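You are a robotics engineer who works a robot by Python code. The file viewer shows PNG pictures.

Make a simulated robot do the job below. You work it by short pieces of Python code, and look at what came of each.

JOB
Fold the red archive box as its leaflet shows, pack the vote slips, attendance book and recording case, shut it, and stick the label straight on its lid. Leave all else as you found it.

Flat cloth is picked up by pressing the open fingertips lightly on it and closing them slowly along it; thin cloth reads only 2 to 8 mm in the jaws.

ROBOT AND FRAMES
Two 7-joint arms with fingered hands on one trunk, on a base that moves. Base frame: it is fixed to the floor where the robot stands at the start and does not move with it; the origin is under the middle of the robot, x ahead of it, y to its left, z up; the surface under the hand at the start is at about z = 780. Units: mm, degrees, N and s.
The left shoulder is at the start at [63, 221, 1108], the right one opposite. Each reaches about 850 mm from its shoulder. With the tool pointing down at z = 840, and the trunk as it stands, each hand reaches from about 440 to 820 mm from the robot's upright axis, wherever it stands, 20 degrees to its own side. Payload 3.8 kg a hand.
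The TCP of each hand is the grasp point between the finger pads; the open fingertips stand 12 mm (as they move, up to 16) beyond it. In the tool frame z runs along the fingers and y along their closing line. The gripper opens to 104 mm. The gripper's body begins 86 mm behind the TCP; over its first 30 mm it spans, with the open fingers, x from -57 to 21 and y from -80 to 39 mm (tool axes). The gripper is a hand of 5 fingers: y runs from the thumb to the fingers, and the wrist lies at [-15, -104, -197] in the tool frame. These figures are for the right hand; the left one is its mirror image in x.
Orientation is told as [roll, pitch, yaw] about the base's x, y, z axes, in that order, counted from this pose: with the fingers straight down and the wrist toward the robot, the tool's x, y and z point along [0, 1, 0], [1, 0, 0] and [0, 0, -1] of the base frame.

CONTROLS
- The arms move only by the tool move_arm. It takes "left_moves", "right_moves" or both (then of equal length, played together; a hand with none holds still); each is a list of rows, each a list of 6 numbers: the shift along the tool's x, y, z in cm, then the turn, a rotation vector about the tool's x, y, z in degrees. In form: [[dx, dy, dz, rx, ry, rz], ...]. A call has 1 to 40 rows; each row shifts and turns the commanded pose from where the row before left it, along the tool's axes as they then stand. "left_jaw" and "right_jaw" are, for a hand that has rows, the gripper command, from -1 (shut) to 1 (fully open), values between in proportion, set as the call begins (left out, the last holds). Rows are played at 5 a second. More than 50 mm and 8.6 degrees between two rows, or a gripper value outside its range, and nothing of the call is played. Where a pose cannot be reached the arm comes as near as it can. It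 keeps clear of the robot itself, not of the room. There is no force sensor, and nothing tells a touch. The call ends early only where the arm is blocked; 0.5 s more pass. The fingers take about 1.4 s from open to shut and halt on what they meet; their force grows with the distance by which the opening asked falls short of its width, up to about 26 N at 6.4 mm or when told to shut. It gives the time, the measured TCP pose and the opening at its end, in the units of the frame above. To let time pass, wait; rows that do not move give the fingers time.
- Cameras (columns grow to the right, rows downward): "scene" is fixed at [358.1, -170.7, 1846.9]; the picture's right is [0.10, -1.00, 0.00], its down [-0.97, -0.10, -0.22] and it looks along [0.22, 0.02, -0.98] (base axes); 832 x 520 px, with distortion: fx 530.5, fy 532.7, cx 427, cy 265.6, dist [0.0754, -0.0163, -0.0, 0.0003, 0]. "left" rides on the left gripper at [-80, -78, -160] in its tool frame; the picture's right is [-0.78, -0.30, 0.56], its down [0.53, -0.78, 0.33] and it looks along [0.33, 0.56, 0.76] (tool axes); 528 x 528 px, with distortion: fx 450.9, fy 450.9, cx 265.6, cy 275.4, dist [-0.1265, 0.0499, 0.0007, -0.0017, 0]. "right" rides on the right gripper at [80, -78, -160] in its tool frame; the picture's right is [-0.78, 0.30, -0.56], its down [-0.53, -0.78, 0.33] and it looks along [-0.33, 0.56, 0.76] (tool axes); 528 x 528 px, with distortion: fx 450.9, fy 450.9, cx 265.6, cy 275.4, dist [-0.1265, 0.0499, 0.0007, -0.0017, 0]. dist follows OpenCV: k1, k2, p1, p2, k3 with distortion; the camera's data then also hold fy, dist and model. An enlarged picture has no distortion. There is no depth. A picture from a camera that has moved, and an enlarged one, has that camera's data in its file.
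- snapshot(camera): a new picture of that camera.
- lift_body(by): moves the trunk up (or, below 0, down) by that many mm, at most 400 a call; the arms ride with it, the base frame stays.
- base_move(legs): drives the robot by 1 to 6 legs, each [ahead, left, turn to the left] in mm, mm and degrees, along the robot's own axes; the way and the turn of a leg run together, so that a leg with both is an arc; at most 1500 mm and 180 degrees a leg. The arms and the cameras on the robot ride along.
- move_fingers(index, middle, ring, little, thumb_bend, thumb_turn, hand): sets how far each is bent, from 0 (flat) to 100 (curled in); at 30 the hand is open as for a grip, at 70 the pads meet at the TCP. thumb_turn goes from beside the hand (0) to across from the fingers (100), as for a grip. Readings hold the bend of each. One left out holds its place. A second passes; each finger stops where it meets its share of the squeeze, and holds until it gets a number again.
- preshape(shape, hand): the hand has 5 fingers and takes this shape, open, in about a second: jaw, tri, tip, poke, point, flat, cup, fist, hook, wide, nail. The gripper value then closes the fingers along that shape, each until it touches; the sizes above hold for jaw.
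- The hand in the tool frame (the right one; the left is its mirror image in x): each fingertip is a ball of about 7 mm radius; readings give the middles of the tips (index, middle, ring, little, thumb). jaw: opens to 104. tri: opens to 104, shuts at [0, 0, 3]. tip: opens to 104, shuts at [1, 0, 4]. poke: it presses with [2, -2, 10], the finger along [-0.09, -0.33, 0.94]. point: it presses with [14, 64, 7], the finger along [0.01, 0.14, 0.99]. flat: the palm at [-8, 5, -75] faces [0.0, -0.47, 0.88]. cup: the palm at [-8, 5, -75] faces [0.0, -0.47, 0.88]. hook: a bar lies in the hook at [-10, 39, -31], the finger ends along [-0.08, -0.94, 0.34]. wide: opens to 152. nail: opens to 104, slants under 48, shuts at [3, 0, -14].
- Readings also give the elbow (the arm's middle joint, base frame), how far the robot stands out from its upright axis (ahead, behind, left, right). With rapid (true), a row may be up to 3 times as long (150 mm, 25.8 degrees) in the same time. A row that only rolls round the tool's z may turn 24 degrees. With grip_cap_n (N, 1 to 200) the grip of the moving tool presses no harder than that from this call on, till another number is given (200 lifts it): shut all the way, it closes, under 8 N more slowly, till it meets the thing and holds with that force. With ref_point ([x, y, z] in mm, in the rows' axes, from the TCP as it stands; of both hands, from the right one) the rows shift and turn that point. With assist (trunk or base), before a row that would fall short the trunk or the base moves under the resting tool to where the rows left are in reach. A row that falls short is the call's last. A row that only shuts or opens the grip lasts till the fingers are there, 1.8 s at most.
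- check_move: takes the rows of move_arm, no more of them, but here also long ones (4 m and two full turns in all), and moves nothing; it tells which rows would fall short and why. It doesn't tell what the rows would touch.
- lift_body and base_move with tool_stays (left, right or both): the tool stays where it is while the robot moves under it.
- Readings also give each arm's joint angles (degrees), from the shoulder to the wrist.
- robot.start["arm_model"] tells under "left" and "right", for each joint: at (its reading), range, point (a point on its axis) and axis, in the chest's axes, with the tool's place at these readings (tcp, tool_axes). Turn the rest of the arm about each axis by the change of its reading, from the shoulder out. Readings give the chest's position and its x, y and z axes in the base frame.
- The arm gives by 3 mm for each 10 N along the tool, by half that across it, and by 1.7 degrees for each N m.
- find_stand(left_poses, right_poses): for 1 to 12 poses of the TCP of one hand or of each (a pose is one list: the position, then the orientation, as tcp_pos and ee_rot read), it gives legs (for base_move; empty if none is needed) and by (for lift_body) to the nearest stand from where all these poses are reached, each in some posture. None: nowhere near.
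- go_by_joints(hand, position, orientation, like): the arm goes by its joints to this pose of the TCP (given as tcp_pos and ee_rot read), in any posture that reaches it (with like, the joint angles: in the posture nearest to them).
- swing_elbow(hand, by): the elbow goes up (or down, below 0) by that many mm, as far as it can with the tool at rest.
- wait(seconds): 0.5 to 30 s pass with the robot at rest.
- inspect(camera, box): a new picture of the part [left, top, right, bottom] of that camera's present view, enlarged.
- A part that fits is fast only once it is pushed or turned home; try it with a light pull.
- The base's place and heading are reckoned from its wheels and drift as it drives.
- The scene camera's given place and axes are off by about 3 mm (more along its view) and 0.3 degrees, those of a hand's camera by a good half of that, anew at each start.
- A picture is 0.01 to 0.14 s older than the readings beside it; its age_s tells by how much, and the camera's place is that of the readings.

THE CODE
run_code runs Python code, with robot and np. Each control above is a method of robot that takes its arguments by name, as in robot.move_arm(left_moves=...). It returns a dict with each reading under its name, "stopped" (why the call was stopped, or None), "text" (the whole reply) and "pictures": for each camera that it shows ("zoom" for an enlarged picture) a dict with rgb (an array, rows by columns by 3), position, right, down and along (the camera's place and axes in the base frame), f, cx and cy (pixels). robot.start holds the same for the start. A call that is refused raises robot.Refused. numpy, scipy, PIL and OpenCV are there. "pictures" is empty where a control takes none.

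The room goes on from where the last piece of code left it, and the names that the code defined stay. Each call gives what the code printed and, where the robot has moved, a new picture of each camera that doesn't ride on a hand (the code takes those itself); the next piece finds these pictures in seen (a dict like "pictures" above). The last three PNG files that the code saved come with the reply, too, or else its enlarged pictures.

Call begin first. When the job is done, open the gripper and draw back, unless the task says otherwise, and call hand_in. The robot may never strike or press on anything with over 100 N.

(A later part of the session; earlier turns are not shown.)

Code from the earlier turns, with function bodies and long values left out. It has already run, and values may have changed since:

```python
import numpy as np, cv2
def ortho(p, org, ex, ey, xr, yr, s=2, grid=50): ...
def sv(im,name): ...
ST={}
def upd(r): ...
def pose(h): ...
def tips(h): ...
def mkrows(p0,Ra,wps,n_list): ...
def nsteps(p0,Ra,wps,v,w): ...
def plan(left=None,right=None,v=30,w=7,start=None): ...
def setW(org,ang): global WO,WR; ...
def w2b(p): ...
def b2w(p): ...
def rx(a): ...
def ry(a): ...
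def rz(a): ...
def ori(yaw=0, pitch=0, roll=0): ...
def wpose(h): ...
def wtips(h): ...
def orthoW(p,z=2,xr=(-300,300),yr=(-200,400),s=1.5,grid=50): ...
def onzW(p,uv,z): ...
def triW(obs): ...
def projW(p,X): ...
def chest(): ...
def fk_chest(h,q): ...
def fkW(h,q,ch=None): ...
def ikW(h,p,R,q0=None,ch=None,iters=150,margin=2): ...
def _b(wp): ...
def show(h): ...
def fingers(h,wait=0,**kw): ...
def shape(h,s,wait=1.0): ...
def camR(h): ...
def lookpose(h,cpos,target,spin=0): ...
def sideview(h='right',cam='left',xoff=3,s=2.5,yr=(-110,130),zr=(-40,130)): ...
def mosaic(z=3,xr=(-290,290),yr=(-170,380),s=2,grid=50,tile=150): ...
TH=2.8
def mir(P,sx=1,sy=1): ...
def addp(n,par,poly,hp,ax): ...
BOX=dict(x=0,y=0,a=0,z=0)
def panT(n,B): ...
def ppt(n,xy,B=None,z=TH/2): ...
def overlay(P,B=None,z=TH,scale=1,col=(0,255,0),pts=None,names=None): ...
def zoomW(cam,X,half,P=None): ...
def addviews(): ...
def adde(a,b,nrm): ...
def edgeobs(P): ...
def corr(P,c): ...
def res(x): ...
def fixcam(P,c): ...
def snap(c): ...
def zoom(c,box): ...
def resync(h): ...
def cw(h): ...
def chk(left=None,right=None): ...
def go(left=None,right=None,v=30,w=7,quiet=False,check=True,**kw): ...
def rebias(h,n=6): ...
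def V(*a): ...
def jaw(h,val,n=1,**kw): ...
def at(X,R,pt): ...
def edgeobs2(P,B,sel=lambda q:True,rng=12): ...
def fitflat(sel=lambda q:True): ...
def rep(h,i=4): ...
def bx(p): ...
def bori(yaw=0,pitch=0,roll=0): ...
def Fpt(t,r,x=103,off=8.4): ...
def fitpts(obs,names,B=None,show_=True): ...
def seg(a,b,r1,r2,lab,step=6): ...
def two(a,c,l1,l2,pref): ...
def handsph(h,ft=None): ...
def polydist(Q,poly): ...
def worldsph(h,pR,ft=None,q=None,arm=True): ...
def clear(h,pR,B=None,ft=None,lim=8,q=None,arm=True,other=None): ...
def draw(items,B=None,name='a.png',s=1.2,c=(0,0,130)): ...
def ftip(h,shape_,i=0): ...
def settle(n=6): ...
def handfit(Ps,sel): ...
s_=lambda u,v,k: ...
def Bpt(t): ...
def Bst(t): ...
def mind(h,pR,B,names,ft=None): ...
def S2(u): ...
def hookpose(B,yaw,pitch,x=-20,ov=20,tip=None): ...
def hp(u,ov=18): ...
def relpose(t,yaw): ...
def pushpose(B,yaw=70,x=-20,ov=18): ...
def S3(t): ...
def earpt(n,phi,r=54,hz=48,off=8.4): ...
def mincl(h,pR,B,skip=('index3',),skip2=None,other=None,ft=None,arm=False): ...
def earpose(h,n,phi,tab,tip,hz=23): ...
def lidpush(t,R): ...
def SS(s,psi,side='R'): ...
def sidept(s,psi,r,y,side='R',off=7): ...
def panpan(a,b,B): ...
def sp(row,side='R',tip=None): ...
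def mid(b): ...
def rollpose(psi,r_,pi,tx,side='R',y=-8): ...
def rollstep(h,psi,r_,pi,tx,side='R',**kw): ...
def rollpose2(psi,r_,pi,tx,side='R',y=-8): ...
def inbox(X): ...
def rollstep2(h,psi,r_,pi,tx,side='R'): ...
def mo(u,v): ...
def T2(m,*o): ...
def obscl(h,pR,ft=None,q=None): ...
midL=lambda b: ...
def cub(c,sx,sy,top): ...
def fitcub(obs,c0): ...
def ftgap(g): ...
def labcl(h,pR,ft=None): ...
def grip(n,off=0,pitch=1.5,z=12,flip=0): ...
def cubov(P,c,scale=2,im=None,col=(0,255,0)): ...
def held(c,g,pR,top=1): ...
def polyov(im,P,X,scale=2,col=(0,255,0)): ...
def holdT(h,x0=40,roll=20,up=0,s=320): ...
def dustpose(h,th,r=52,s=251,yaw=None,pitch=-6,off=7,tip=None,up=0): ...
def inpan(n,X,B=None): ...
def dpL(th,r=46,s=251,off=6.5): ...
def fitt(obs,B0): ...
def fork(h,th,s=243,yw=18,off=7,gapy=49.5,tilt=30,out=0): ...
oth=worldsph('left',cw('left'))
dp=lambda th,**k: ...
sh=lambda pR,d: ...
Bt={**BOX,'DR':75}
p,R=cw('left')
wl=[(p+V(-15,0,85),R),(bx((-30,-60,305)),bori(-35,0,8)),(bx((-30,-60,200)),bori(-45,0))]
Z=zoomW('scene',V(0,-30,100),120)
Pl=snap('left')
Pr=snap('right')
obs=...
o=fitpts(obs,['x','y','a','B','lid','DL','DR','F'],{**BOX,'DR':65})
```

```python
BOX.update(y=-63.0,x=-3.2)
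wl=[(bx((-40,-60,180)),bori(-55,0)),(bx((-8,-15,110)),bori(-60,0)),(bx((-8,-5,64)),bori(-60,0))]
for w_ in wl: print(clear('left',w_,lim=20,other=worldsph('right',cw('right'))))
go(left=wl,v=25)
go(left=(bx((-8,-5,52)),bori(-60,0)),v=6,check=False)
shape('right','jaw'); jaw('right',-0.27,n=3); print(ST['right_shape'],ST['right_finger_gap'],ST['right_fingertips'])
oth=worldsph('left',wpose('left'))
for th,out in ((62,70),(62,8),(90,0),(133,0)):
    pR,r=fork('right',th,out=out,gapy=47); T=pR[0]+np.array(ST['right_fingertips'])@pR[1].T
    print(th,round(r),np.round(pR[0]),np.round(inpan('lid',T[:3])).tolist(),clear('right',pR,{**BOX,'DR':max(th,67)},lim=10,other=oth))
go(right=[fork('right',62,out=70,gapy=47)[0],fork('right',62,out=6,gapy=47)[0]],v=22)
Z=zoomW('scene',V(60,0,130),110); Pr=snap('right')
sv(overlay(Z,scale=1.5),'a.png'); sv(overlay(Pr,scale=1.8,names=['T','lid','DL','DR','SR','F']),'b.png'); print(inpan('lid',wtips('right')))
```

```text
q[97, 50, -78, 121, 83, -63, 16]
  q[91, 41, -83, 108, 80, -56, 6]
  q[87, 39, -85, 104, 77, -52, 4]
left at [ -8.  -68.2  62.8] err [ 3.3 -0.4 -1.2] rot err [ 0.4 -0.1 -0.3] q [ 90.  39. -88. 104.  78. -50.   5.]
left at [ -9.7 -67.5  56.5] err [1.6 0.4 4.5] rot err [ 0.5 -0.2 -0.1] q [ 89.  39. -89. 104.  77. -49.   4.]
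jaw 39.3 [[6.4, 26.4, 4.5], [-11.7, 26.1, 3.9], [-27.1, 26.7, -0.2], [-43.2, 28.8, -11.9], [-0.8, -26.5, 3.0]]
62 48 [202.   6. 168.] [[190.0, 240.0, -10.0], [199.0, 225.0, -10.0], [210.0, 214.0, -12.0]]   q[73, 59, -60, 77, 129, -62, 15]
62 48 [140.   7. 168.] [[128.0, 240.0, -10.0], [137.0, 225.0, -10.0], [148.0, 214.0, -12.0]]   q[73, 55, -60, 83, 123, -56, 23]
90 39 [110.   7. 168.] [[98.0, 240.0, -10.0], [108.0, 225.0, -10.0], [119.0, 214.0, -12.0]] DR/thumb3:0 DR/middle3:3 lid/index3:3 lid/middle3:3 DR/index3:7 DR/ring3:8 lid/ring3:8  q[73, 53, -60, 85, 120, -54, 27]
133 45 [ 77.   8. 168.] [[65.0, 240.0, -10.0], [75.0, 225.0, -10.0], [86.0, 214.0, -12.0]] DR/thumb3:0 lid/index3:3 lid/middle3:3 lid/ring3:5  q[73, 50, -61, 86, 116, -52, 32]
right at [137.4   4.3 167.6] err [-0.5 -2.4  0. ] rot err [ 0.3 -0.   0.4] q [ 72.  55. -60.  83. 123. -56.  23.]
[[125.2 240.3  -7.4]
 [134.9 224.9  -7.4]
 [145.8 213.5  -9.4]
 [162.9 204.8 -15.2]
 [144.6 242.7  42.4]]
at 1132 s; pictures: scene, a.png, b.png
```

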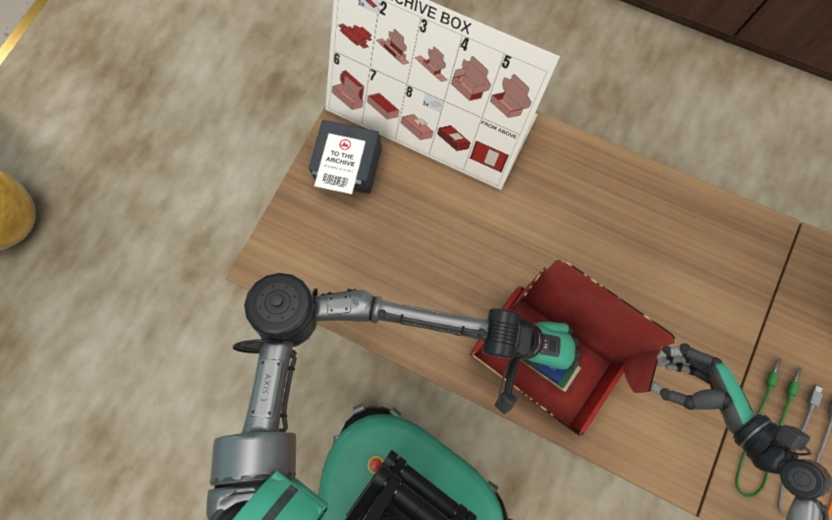

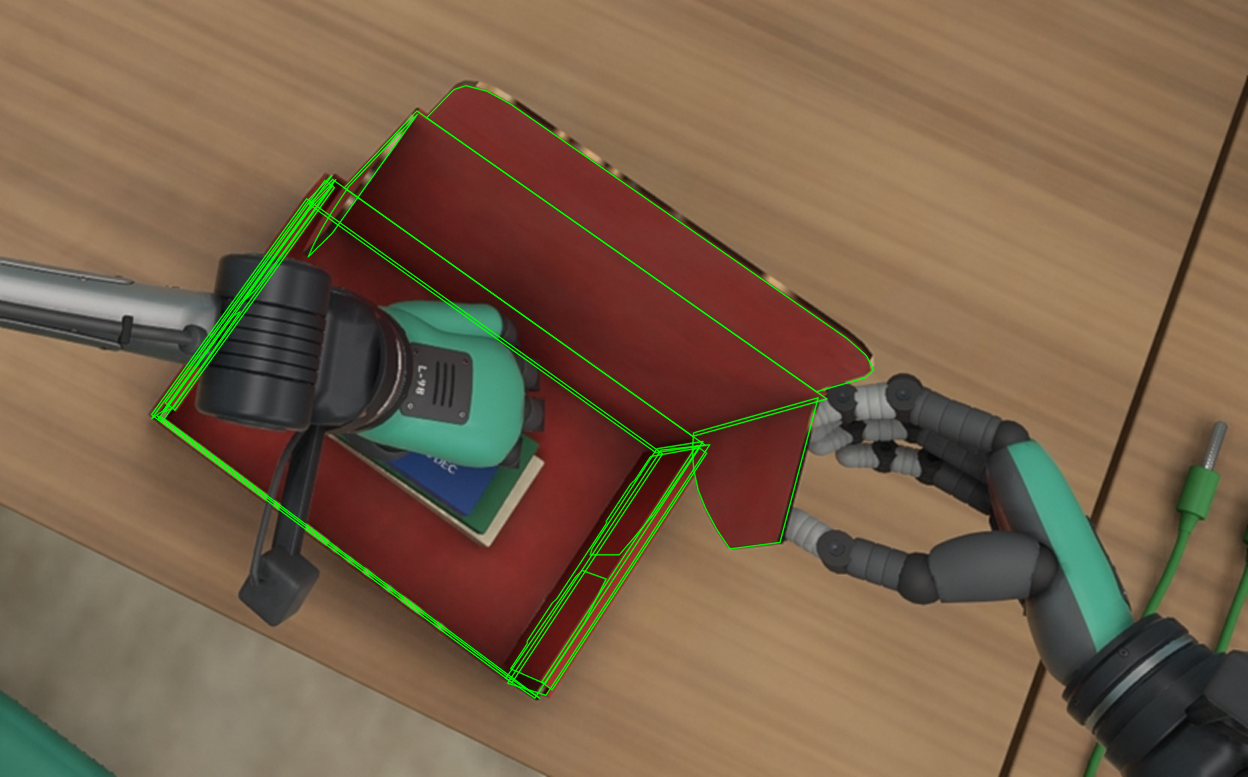

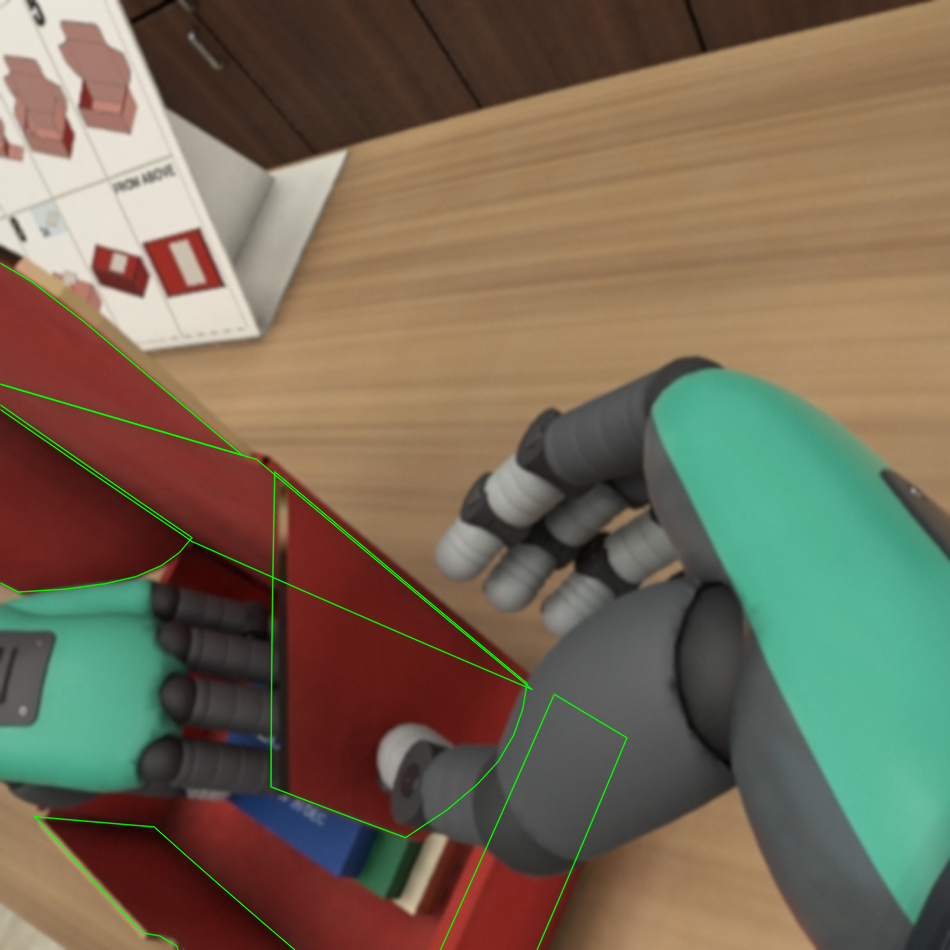

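```python
wr=[fork('right',75,gapy=45)[0],fork('right',90,gapy=45)[0],fork('right',105,gapy=46)[0],fork('right',118,gapy=47)[0],fork('right',130,gapy=47)[0]]
go(right=wr,v=5)
Pr0=snap('right'); Z0=zoomW('scene',V(60,0,130),110)
go(right=[fork('right',100,gapy=45.5)[0],fork('right',72,gapy=45,out=10)[0]],v=10)
Z=zoomW('scene',V(60,0,130),110); Pr=snap('right')
sv(np.hstack([overlay(Z0,{**BOX,'DR':126},names=['DR','lid','F']),overlay(Z,{**BOX,'DR':90},names=['DR','lid','F'])]),'a.png'); sv(np.hstack([overlay(Pr0,{**BOX,'DR':126},scale=1.4,names=['T','lid','DR']),overlay(Pr,{**BOX,'DR':90},scale=1.4,names=['T','lid','DR'])]),'b.png')
```

```text
right at [ 79.7   5.4 168.7] err [-0.7 -2.3  1.1] rot err [ 0.3 -0.   0.5] q [ 75.  51. -64.  86. 118. -50.  30.]
right at [130.8   8.4 166.8] err [-2.4 -1.9  0.7] rot err [ 0.3 -0.   0.3] q [ 73.  54. -60.  83. 122. -56.  24.]
at 1137 s; pictures: scene, a.png, b.png
```

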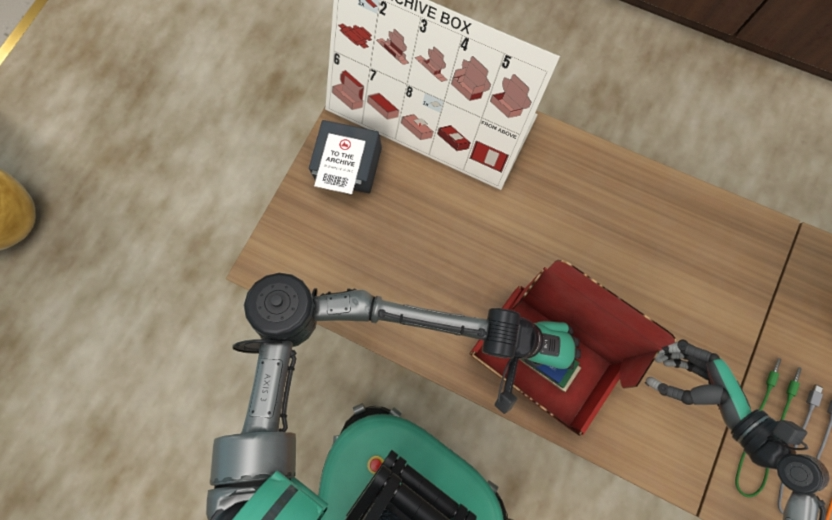

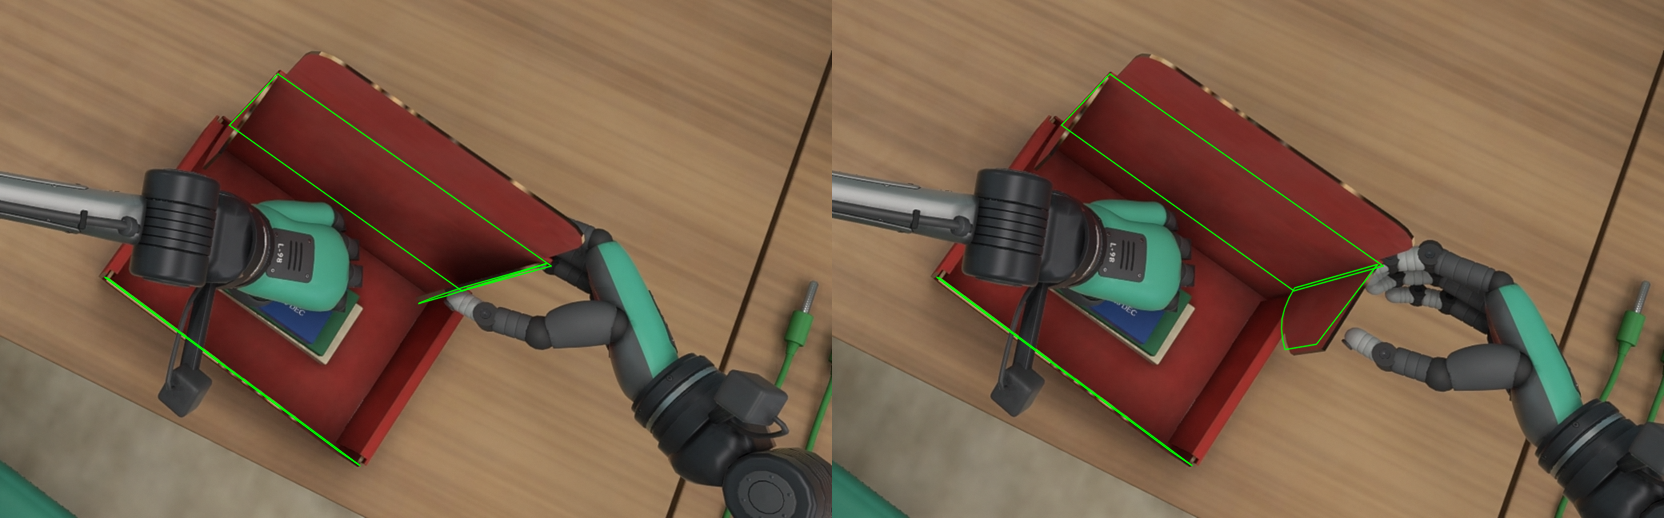

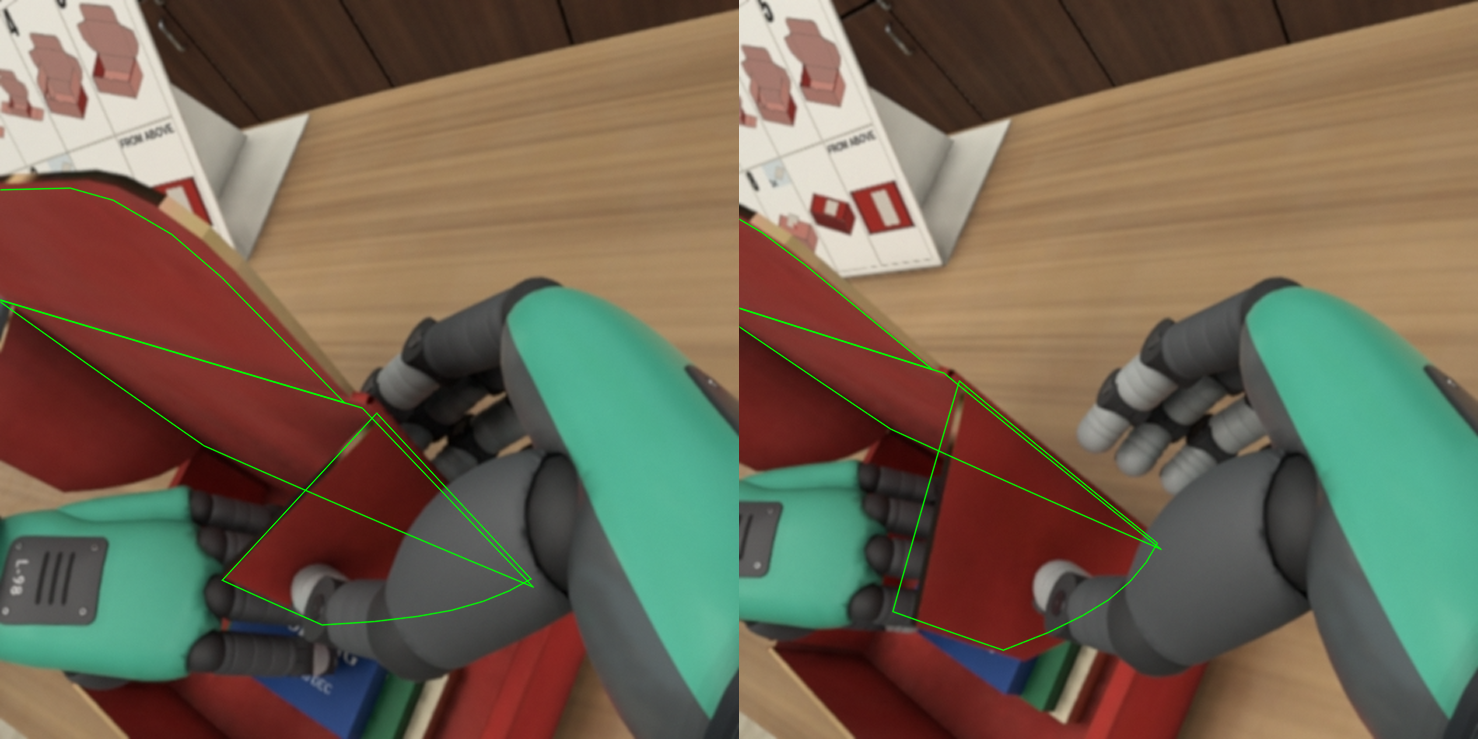

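```python
wr=[fork('right',90,gapy=45)[0],fork('right',105,gapy=45.5)[0],fork('right',122,gapy=46.5)[0],fork('right',136,gapy=46)[0]]
go(right=wr,v=6)
go(right=[fork('right',100,gapy=45.5)[0],fork('right',72,gapy=45,out=10)[0]],v=10)
Z=zoomW('scene',V(60,0,130),110); Pr=snap('right')
sv(overlay(Z,{**BOX,'DR':90},names=['DR','lid','F','DL'],scale=1.5),'a.png'); sv(overlay(Pr,{**BOX,'DR':90},scale=1.6,names=['T','lid','DR']),'b.png')
```

```text
right at [ 73.5   6.1 168.5] err [-1.4 -2.3  0.7] rot err [0.3 0.  0.3] q [ 76.  50. -64.  87. 118. -50.  31.]
right at [130.5   8.5 165.5] err [-1.9 -1.1 -0.7] rot err [ 0.4 -0.1  0.2] q [ 73.  54. -60.  83. 122. -56.  24.]
at 1142 s; pictures: scene, a.png, b.png
```

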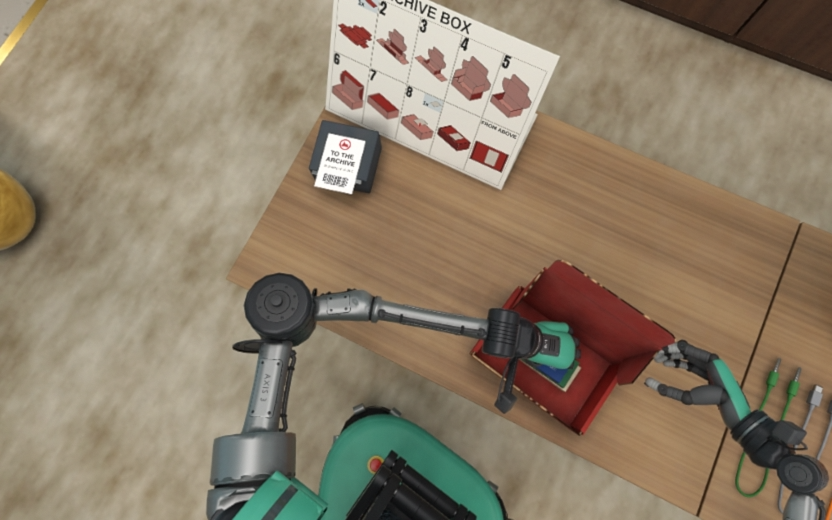

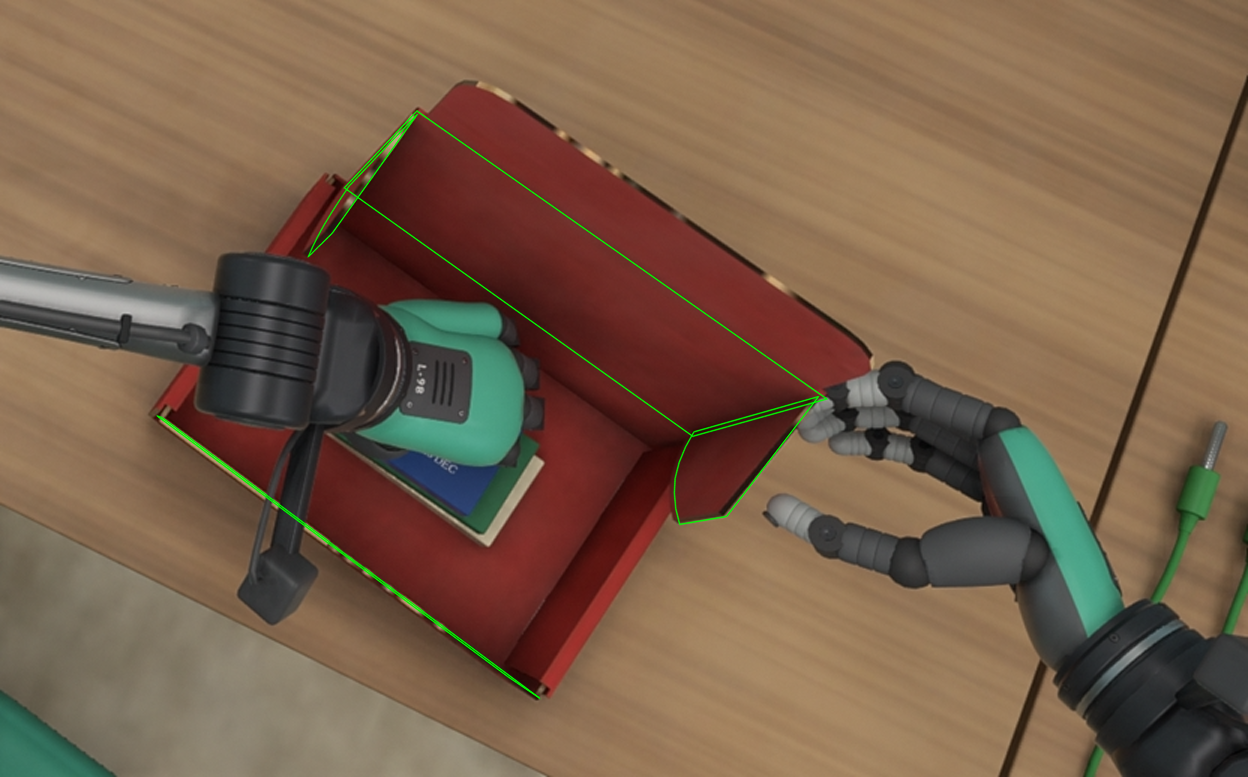

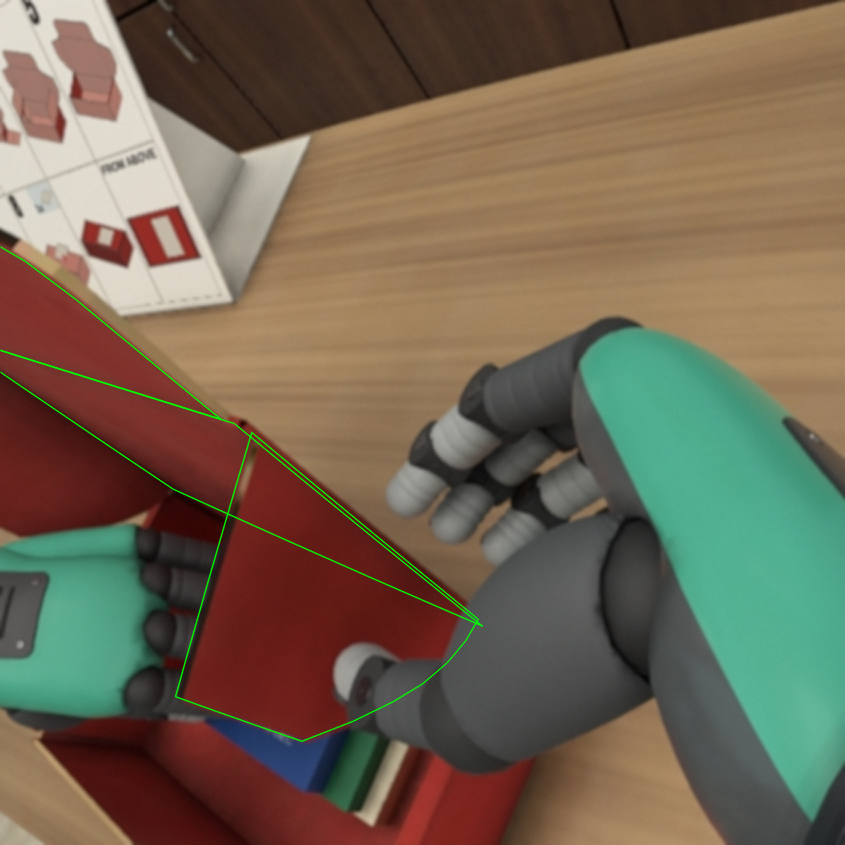

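```python
BOX.update(DR=90,DL=90)
go(right=[fork('right',70,out=70)[0],(V(230,-80,270),ori(25,-10))],v=25)
shape('right','point'); fingers('right',thumb_bend=100,thumb_turn=100); fingers('right',thumb_bend=100,thumb_turn=100); print(ST['right_fingertips'])
go(left=[(bx((-8,-10,90)),bori(-60,0)),(bx((-30,-50,150)),bori(-50,0)),(bx((-60,-70,200)),bori(-25,20))],v=22)
shape('left','wide'); print(ST['left_bend'],ST['left_fingertips'])
for k in range(2): fingers('left',index=0,middle=0,ring=0,little=0)
print(ST['left_bend'],ST['left_fingertips'])
for k in range(2): fingers('left',thumb_bend=0,thumb_turn=100)
print(ST['left_bend'],ST['left_fingertips'])
Z=zoomW('scene',V(-40,-60,130),130); sv(overlay(Z,scale=1.5),'a.png')
```

```text
right at [228.2 -81.8 268.5] err [-1.8 -1.8 -1.5] rot err [ 0.3 -0.2 -0.1] q [ 98.  64. -61. 109.  88. -90.  20.]
[[14.1, 62.8, -0.1], [-8.4, -6.4, -57.5], [-24.8, -9.3, -63.4], [-37.5, -9.2, -67.0], [11.5, 35.8, -34.2]]
left at [ -63.8 -131.6  199.7] err [ 0.7  0.4 -0.3] rot err [ 0.4 -0.2  0. ] q [ 96.  61. -80. 144.  43. -66.  66.]
[14.0, 16.0, 13.0, 0.0, 0.0, 100.0] [[-5.8, 83.4, -15.6], [11.1, 82.7, -12.6], [28.2, 82.6, -16.6], [45.8, 77.6, -38.0], [0.1, -83.4, -14.9]]
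[0.0, 2.0, 0.0, 0.0, 0.0, 100.0] [[-12.3, 97.3, -25.3], [10.5, 104.3, -17.9], [33.0, 97.4, -23.6], [54.0, 78.0, -38.5], [0.1, -83.4, -14.9]]
[0.0, 0.0, 0.0, 0.0, 1.0, 96.0] [[-12.0, 95.9, -26.1], [9.9, 105.4, -20.5], [33.0, 97.4, -23.6], [54.0, 78.0, -38.5], [-1.7, -78.8, -8.2]]
at 1158 s; pictures: scene, a.png
```

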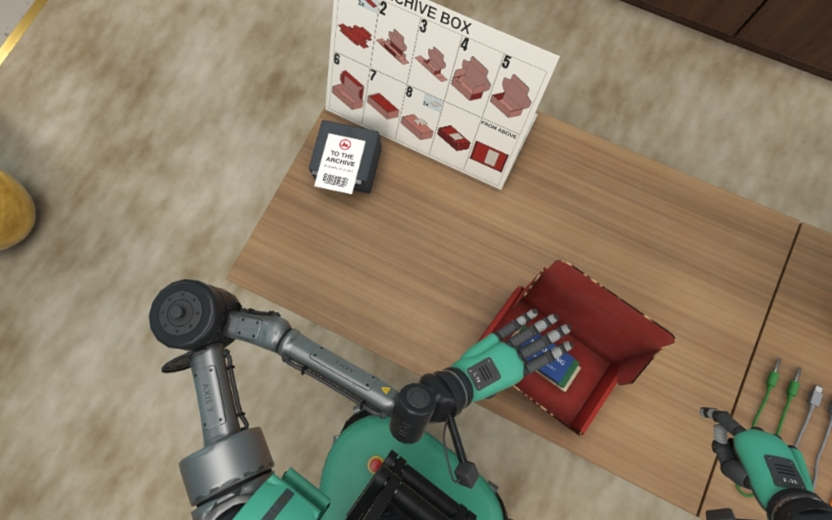

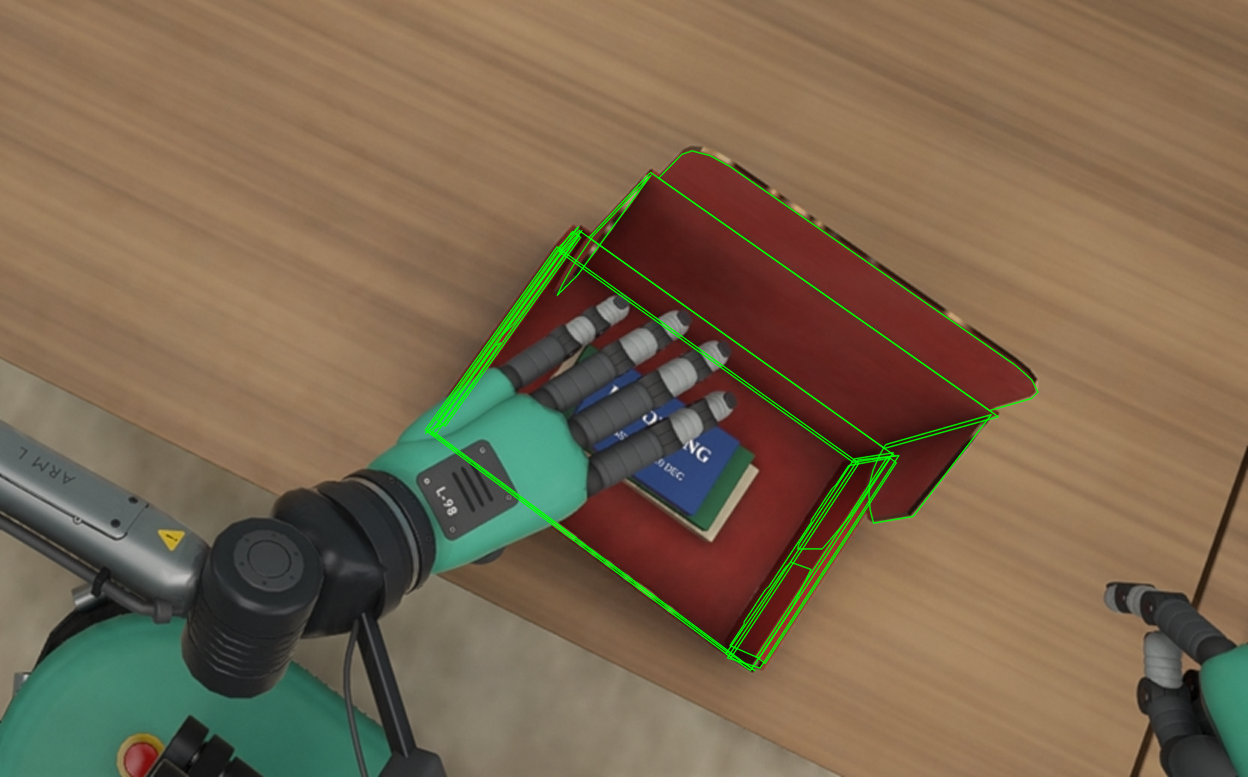

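```python
mL=V(*ST['left_fingertips'][1]); thL=V(*ST['left_fingertips'][4])
Rb=bori(-15,-22)
wl=[at(bx((-1,30,150)),bori(-20,-5),mL),at(bx((-1,52,80)),Rb,mL),at(bx((-1,60,22)),Rb,mL)]
for w_ in wl: print(clear('left',w_,lim=16,other=worldsph('right',cw('right'))))
end=(wl[-1][0]+V(-4,74,0),Rb)
print(chk(wl+[end]))
go(left=wl,v=18)
go(left=end,v=8)
go(left=[(end[0]+V(0,-10,5),Rb),(end[0]+V(0,-15,60),Rb),at(V(-20,0,170),bori(-20,10),mL)],v=18)
BOX.update(y=4,x=-7)
Z=zoomW('scene',V(0,20,100),130); sv(overlay(Z,scale=1.5),'a.png'); Pl=snap('left'); Pr=snap('right')
sv(np.hstack([overlay(P_,scale=1.4,names=['T','lid','DL','DR','SR','F']) for P_ in(Pl,Pr)]),'b.png')
```

```text
q[97, 41, -83, 126, 62, -81, 64]
  q[96, 31, -86, 106, 74, -85, 59]
B/middle3:8 B/ring3:8 B/middle2:11 base/middle3:12 B/ring2:13 B/little3:15 table/middle3:15  q[91, 30, -89, 103, 68, -80, 58]
every row is in reach
left at [ -22.  -107.3   41.6] err [ 0.7 -0.3 -0.9] rot err [ 0.1  0.2 -0.2] q [ 91.  30. -89. 103.  68. -80.  58.]
left at [-26.3 -33.3  42. ] err [ 0.4 -0.3 -0.5] rot err [ 0.1  0.2 -0.2] q [ 92.  23. -88.  84.  71. -77.  46.]
left at [-46.8 -98.3 129.7] err [-0.1 -1.2 -1.8] rot err [ 0.3  0.1 -0.1] q [ 94.  49. -87. 131.  42. -70.  68.]
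at 1166 s; pictures: scene, a.png, b.png
```

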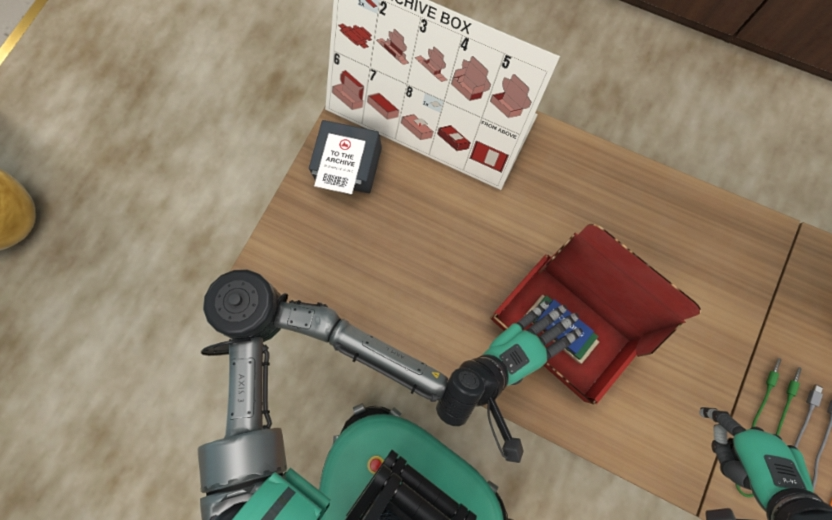

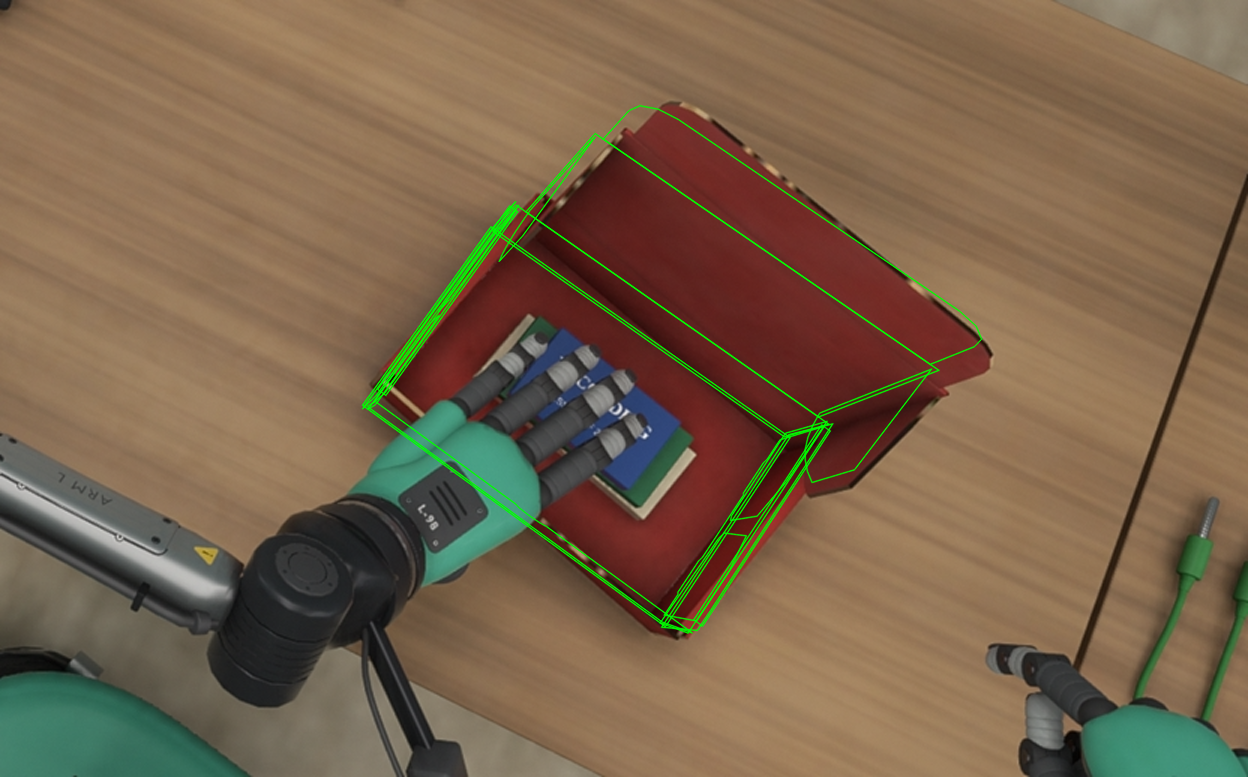

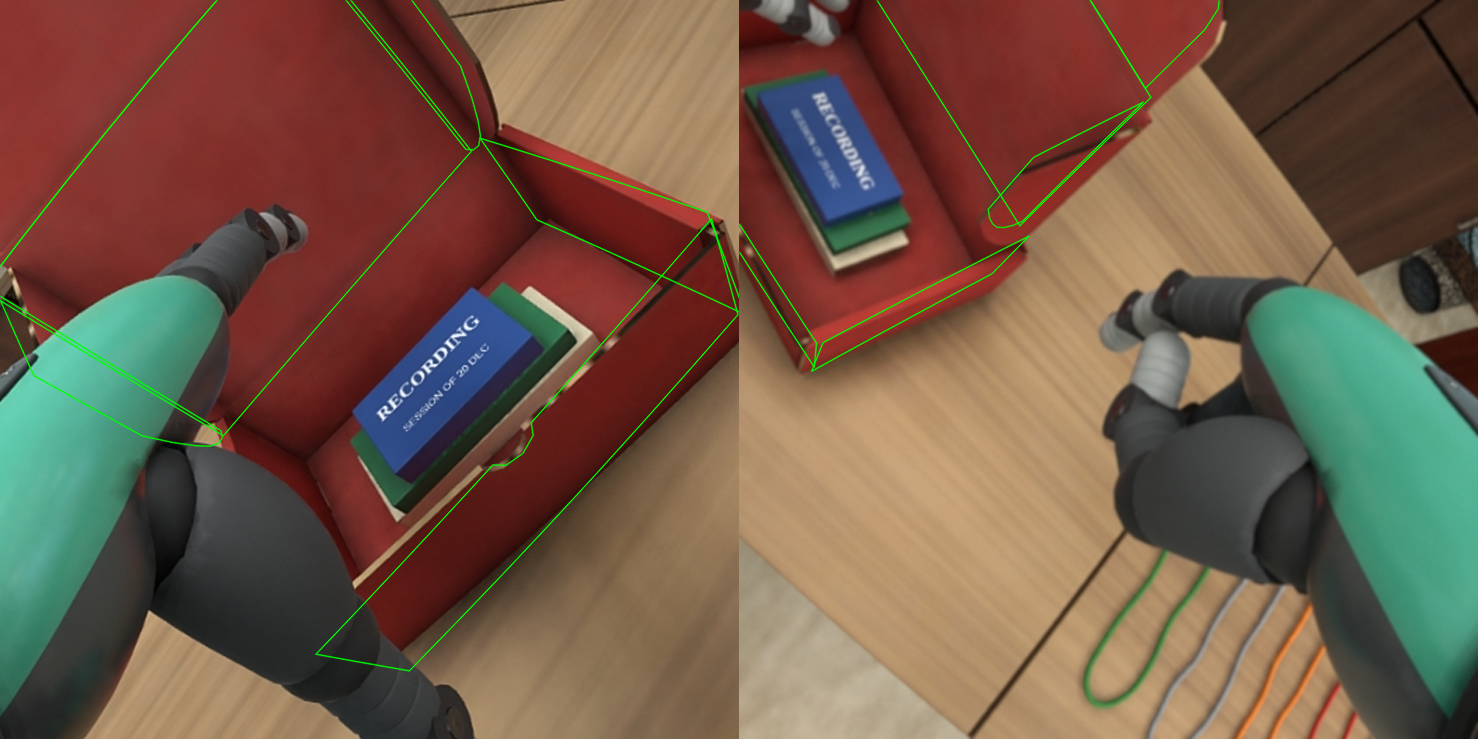

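```python
obs=[(Z,s_(380,383,1.5),'F',(-116.3,-148.3),TH/2),(Z,s_(677,638,1.5),'F',(116.3,-148.3),TH/2),(Z,s_(370,384,1.5),'SL',(-119.3,-77),0),(Z,s_(626,128,1.5),'lid',(-108.8,296.3),TH/2),(Z,s_(948,394,1.5),'lid',(108.8,296.3),TH/2),(Z,s_(850,489,1.5),'DR',(172,267),TH/2),(Z,s_(807,497,1.5),'DR',(172,213.5),TH/2),(Z,s_(546,195,1.5),'B',(-116.3,148.3),TH/2),
(Pl,s_(8,268,1.4),'lid',(-108.8,296.3),TH/2),(Pl,s_(720,230,1.4),'F',(116.3,-148.3),TH/2),(Pl,s_(499,130,1.4),'B',(116.3,148.3),TH/2),(Pl,s_(218,422,1.4),'B',(-116.3,148.3),TH/2),(Pr,s_(1151-739,121,1.4),'lid',(108.8,296.3),TH/2),(Pr,s_(1033-739,170,1.4),'DR',(172,267),TH/2),(Pr,s_(802-739,368,1.4),'F',(116.3,-148.3),TH/2)]
o=fitpts(obs,['x','y','a','B','lid','DR','F'],BOX); BOX.update(o)
sv(overlay(Z,scale=1.5),'a.png'); sv(np.hstack([overlay(P_,scale=1.4,names=['T','lid','DL','DR','SR','F']) for P_ in(Pl,Pr)]),'b.png')
def span(pitch,ty=-70.5,tz=61,yaw=-12,tx=-24): return at(bx((tx,ty,tz)),bori(yaw,pitch),thL)
Bb={**BOX,'lid':93-BOX['B']}
for pi in (46,48,50):
    pR=span(pi); X=pR[0]+pR[1]@mL; print(pi,inbox(X),inpan('lid',X,Bb),clear('left',pR,{**Bb,'T':110},lim=10))
```

```text
{'x': -1.8, 'y': 10.3, 'a': -5.7, 'B': 91.5, 'lid': -5.3, 'DR': 93.0, 'F': 81.8} res mm [  1.2   1.9   1.9   2.6   1.4   0.5  -1.    1.7   1.3   0.1   1.5  -1.7   2.1  -0.4  -2.1   2.2  -5.5  -3.5   2.9   0.5  -0.6  -0.7   2.1  -2.3   1.1  -0.2
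  -4.1   0.4  -1.7 -12.8]
46 [-10.6  48.4 202. ] [-10.6 277.3  19.9] T/middle2:-9 T/ring2:-9 T/index2:-8 T/index3:-8 F/thumb2:-6 F/thumb3:-6 T/little2:-6 T/middle3:-6 T/little3:-4  q[77, 42, -92, 117, -20, -59, 94]
48 [-11.6  43.5 206.1] [-11.6 281.6  24.5] T/index3:-8 T/little2:-8 T/little3:-8 T/ring2:-8 T/ring3:-8 T/middle2:-7 T/middle3:-7 F/thumb2:-6 F/thumb3:-6  q[76, 42, -92, 118, -24, -59, 96]
50 [-12.7  38.5 210. ] [-12.7 285.8  29.3] T/little3:-8 T/middle3:-8 T/ring3:-8 F/thumb3:-7 F/thumb2:-6 T/index3:-6 T/little2:-6 T/ring2:-5 T/middle2:-2  q[75, 43, -92, 118, -27, -60, 98]
at 1166 s; pictures: a.png, b.png
```

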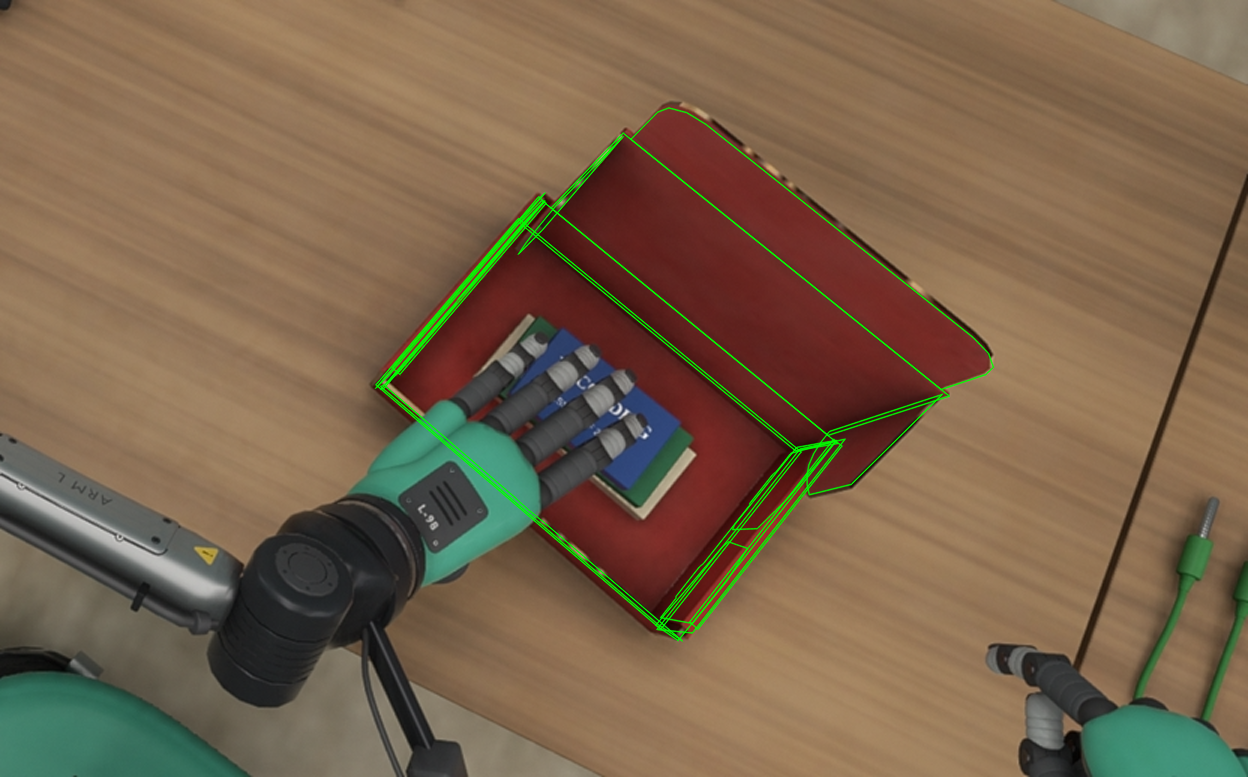

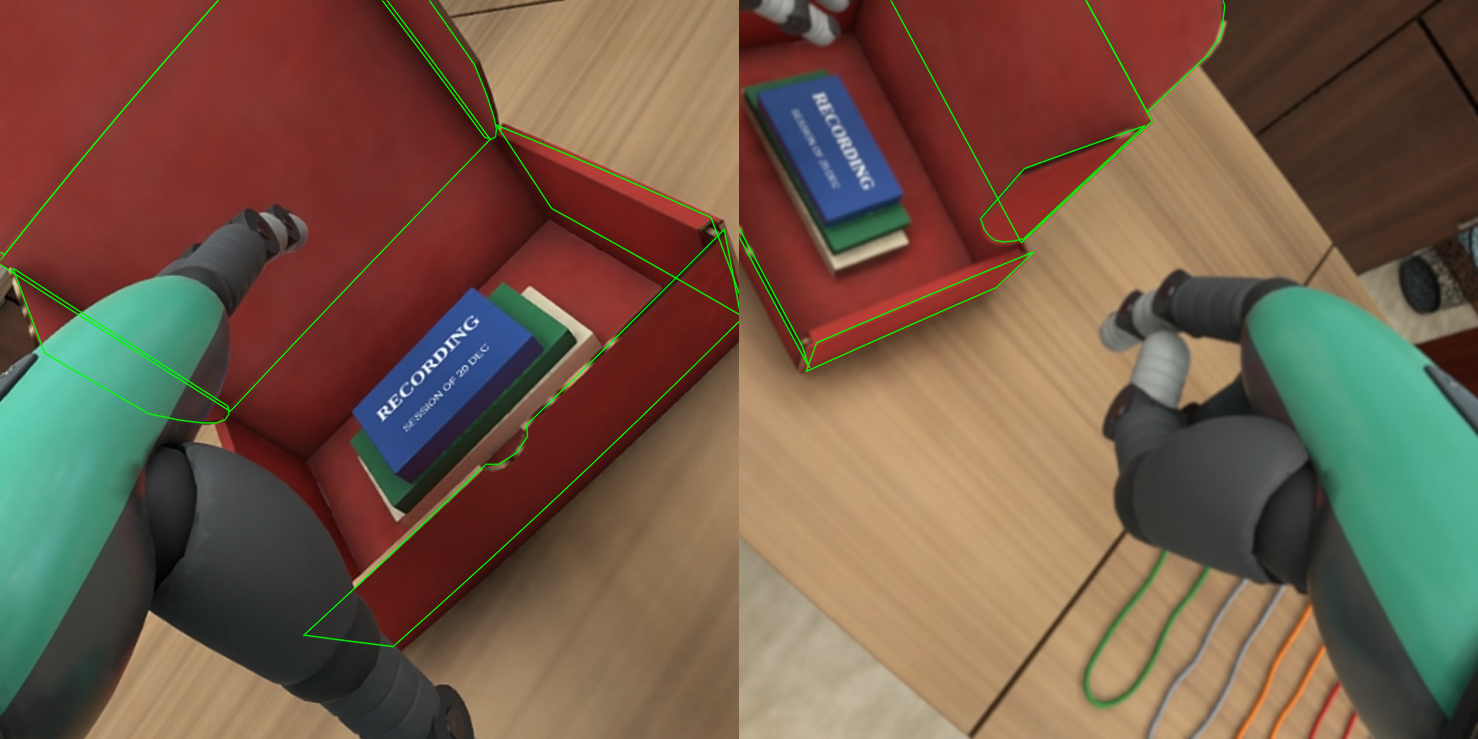

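```python
o=fitpts(obs[:-1],['x','y','a','B','lid','DR'],{**BOX,'F':85}); BOX.update(o); BOX.update(F=85,DR=90)
Bb={**BOX,'lid':92-BOX['B']}
for pi,ty,tz in ((39,-66,60),(41,-65,59),(42,-64,58),(43,-63,57)):
    pR=span(pi,ty,tz); X=pR[0]+pR[1]@mL; print(pi,inbox(X),inpan('lid',X,Bb),inpan('lid',X),clear('left',pR,{**Bb,'T':105},lim=8))
tipR=V(*ST['right_fingertips'][0])
def tuckpose(tau,r=52,x=0,pitch=-14,yaw=20,off=7,B=None):
    return at(ppt('T',(x,296.3+r),{**(B or Bb),'T':tau},-off),bori(yaw,pitch),tipR)
pRb=span(41,-65,59); oth=worldsph('left',pRb)
for tau,pi in ((-20,-14),(0,-14),(30,-10),(60,-5),(90,0),(108,5)):
    pR=tuckpose(tau,pitch=pi); print(tau,np.round(pR[0]),clear('right',pR,{**Bb,'T':max(tau,0)},lim=14,other=oth))
draw([('left',pRb,None),('right',tuckpose(105,pitch=5),None)],{**Bb,'T':105},c=(0,-60,230))
```

```text
{'x': -3.4, 'y': 8.0, 'a': -6.2, 'B': 89.8, 'lid': -3.9, 'DR': 92.0} res mm [ 1.4 -1.3  0.8  0.6 -1.   0.3 -0.6  0.2  0.5 -0.2  1.4 -1.4  1.8  0.1 -2.3  1.2 -5.8 -3.6  0.6  1.4 -0.5  0.1  1.4 -2.2  0.6 -0.7 -4.3  0.3]
39 [ -7.2  68.9 185.5] [ -7.2 259.8   4.4] [ -7.2 258.8  16.2] lid/middle3:-7 F/thumb2:-6 F/thumb3:-6 lid/ring3:-2 T/middle1:-1 T/index1:1 T/index2:1 T/middle2:2 T/ring1:3  q[80, 41, -91, 115, -8, -57, 89]
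41 [ -8.1  65.5 189.1] [ -8.1 263.5   7.6] [ -8.1 262.2  19.8] F/thumb2:-8 F/thumb3:-7 lid/middle3:-4 T/middle1:-3 T/index1:-2 T/index2:-2 T/middle2:-2 T/ring1:1 lid/ring3:1  q[79, 41, -91, 116, -12, -57, 90]
42 [ -8.6  64.3 190.4] [ -8.6 264.8   8.8] [ -8.6 263.4  21.2] F/thumb2:-8 F/thumb3:-8 T/middle1:-4 T/index1:-2 T/index2:-2 T/middle2:-2 lid/middle3:-2 T/ring1:0 T/ring2:2  q[78, 41, -91, 116, -14, -57, 91]
43 [ -9.1  63.  191.6] [ -9.1 266.1  10.1] [ -9.1 264.5  22.5] F/thumb2:-8 F/thumb3:-8 T/middle1:-4 T/index1:-3 T/index2:-3 T/middle2:-3 lid/middle3:-1 T/ring1:0 T/ring2:1  q[78, 42, -91, 116, -16, -57, 92]
-20 [ 35.  46. 284.] T/middle1:10 T/middle2:10 T/thumb3:11  q[110, 17, -72, 63, 76, -93, 31]
0 [ 33.  29. 289.] T/index2:-1 T/index3:-1  q[110, 19, -72, 69, 77, -94, 34]
30 [ 30.   1. 281.] T/index3:0 T/index2:6  q[108, 25, -71, 83, 75, -93, 42]
60 [ 28. -21. 259.] T/index3:0 T/index2:12  q[105, 31, -72, 96, 71, -89, 49]
90 [ 27. -31. 229.] T/index3:0 other/index3:10  q[101, 35, -73, 106, 64, -85, 55]
108 [ 27. -31. 207.] other/index3:-6 T/index3:0 other/index2:7  q[98, 38, -75, 111, 57, -81, 58]
at 1166 s; pictures: a.png
```

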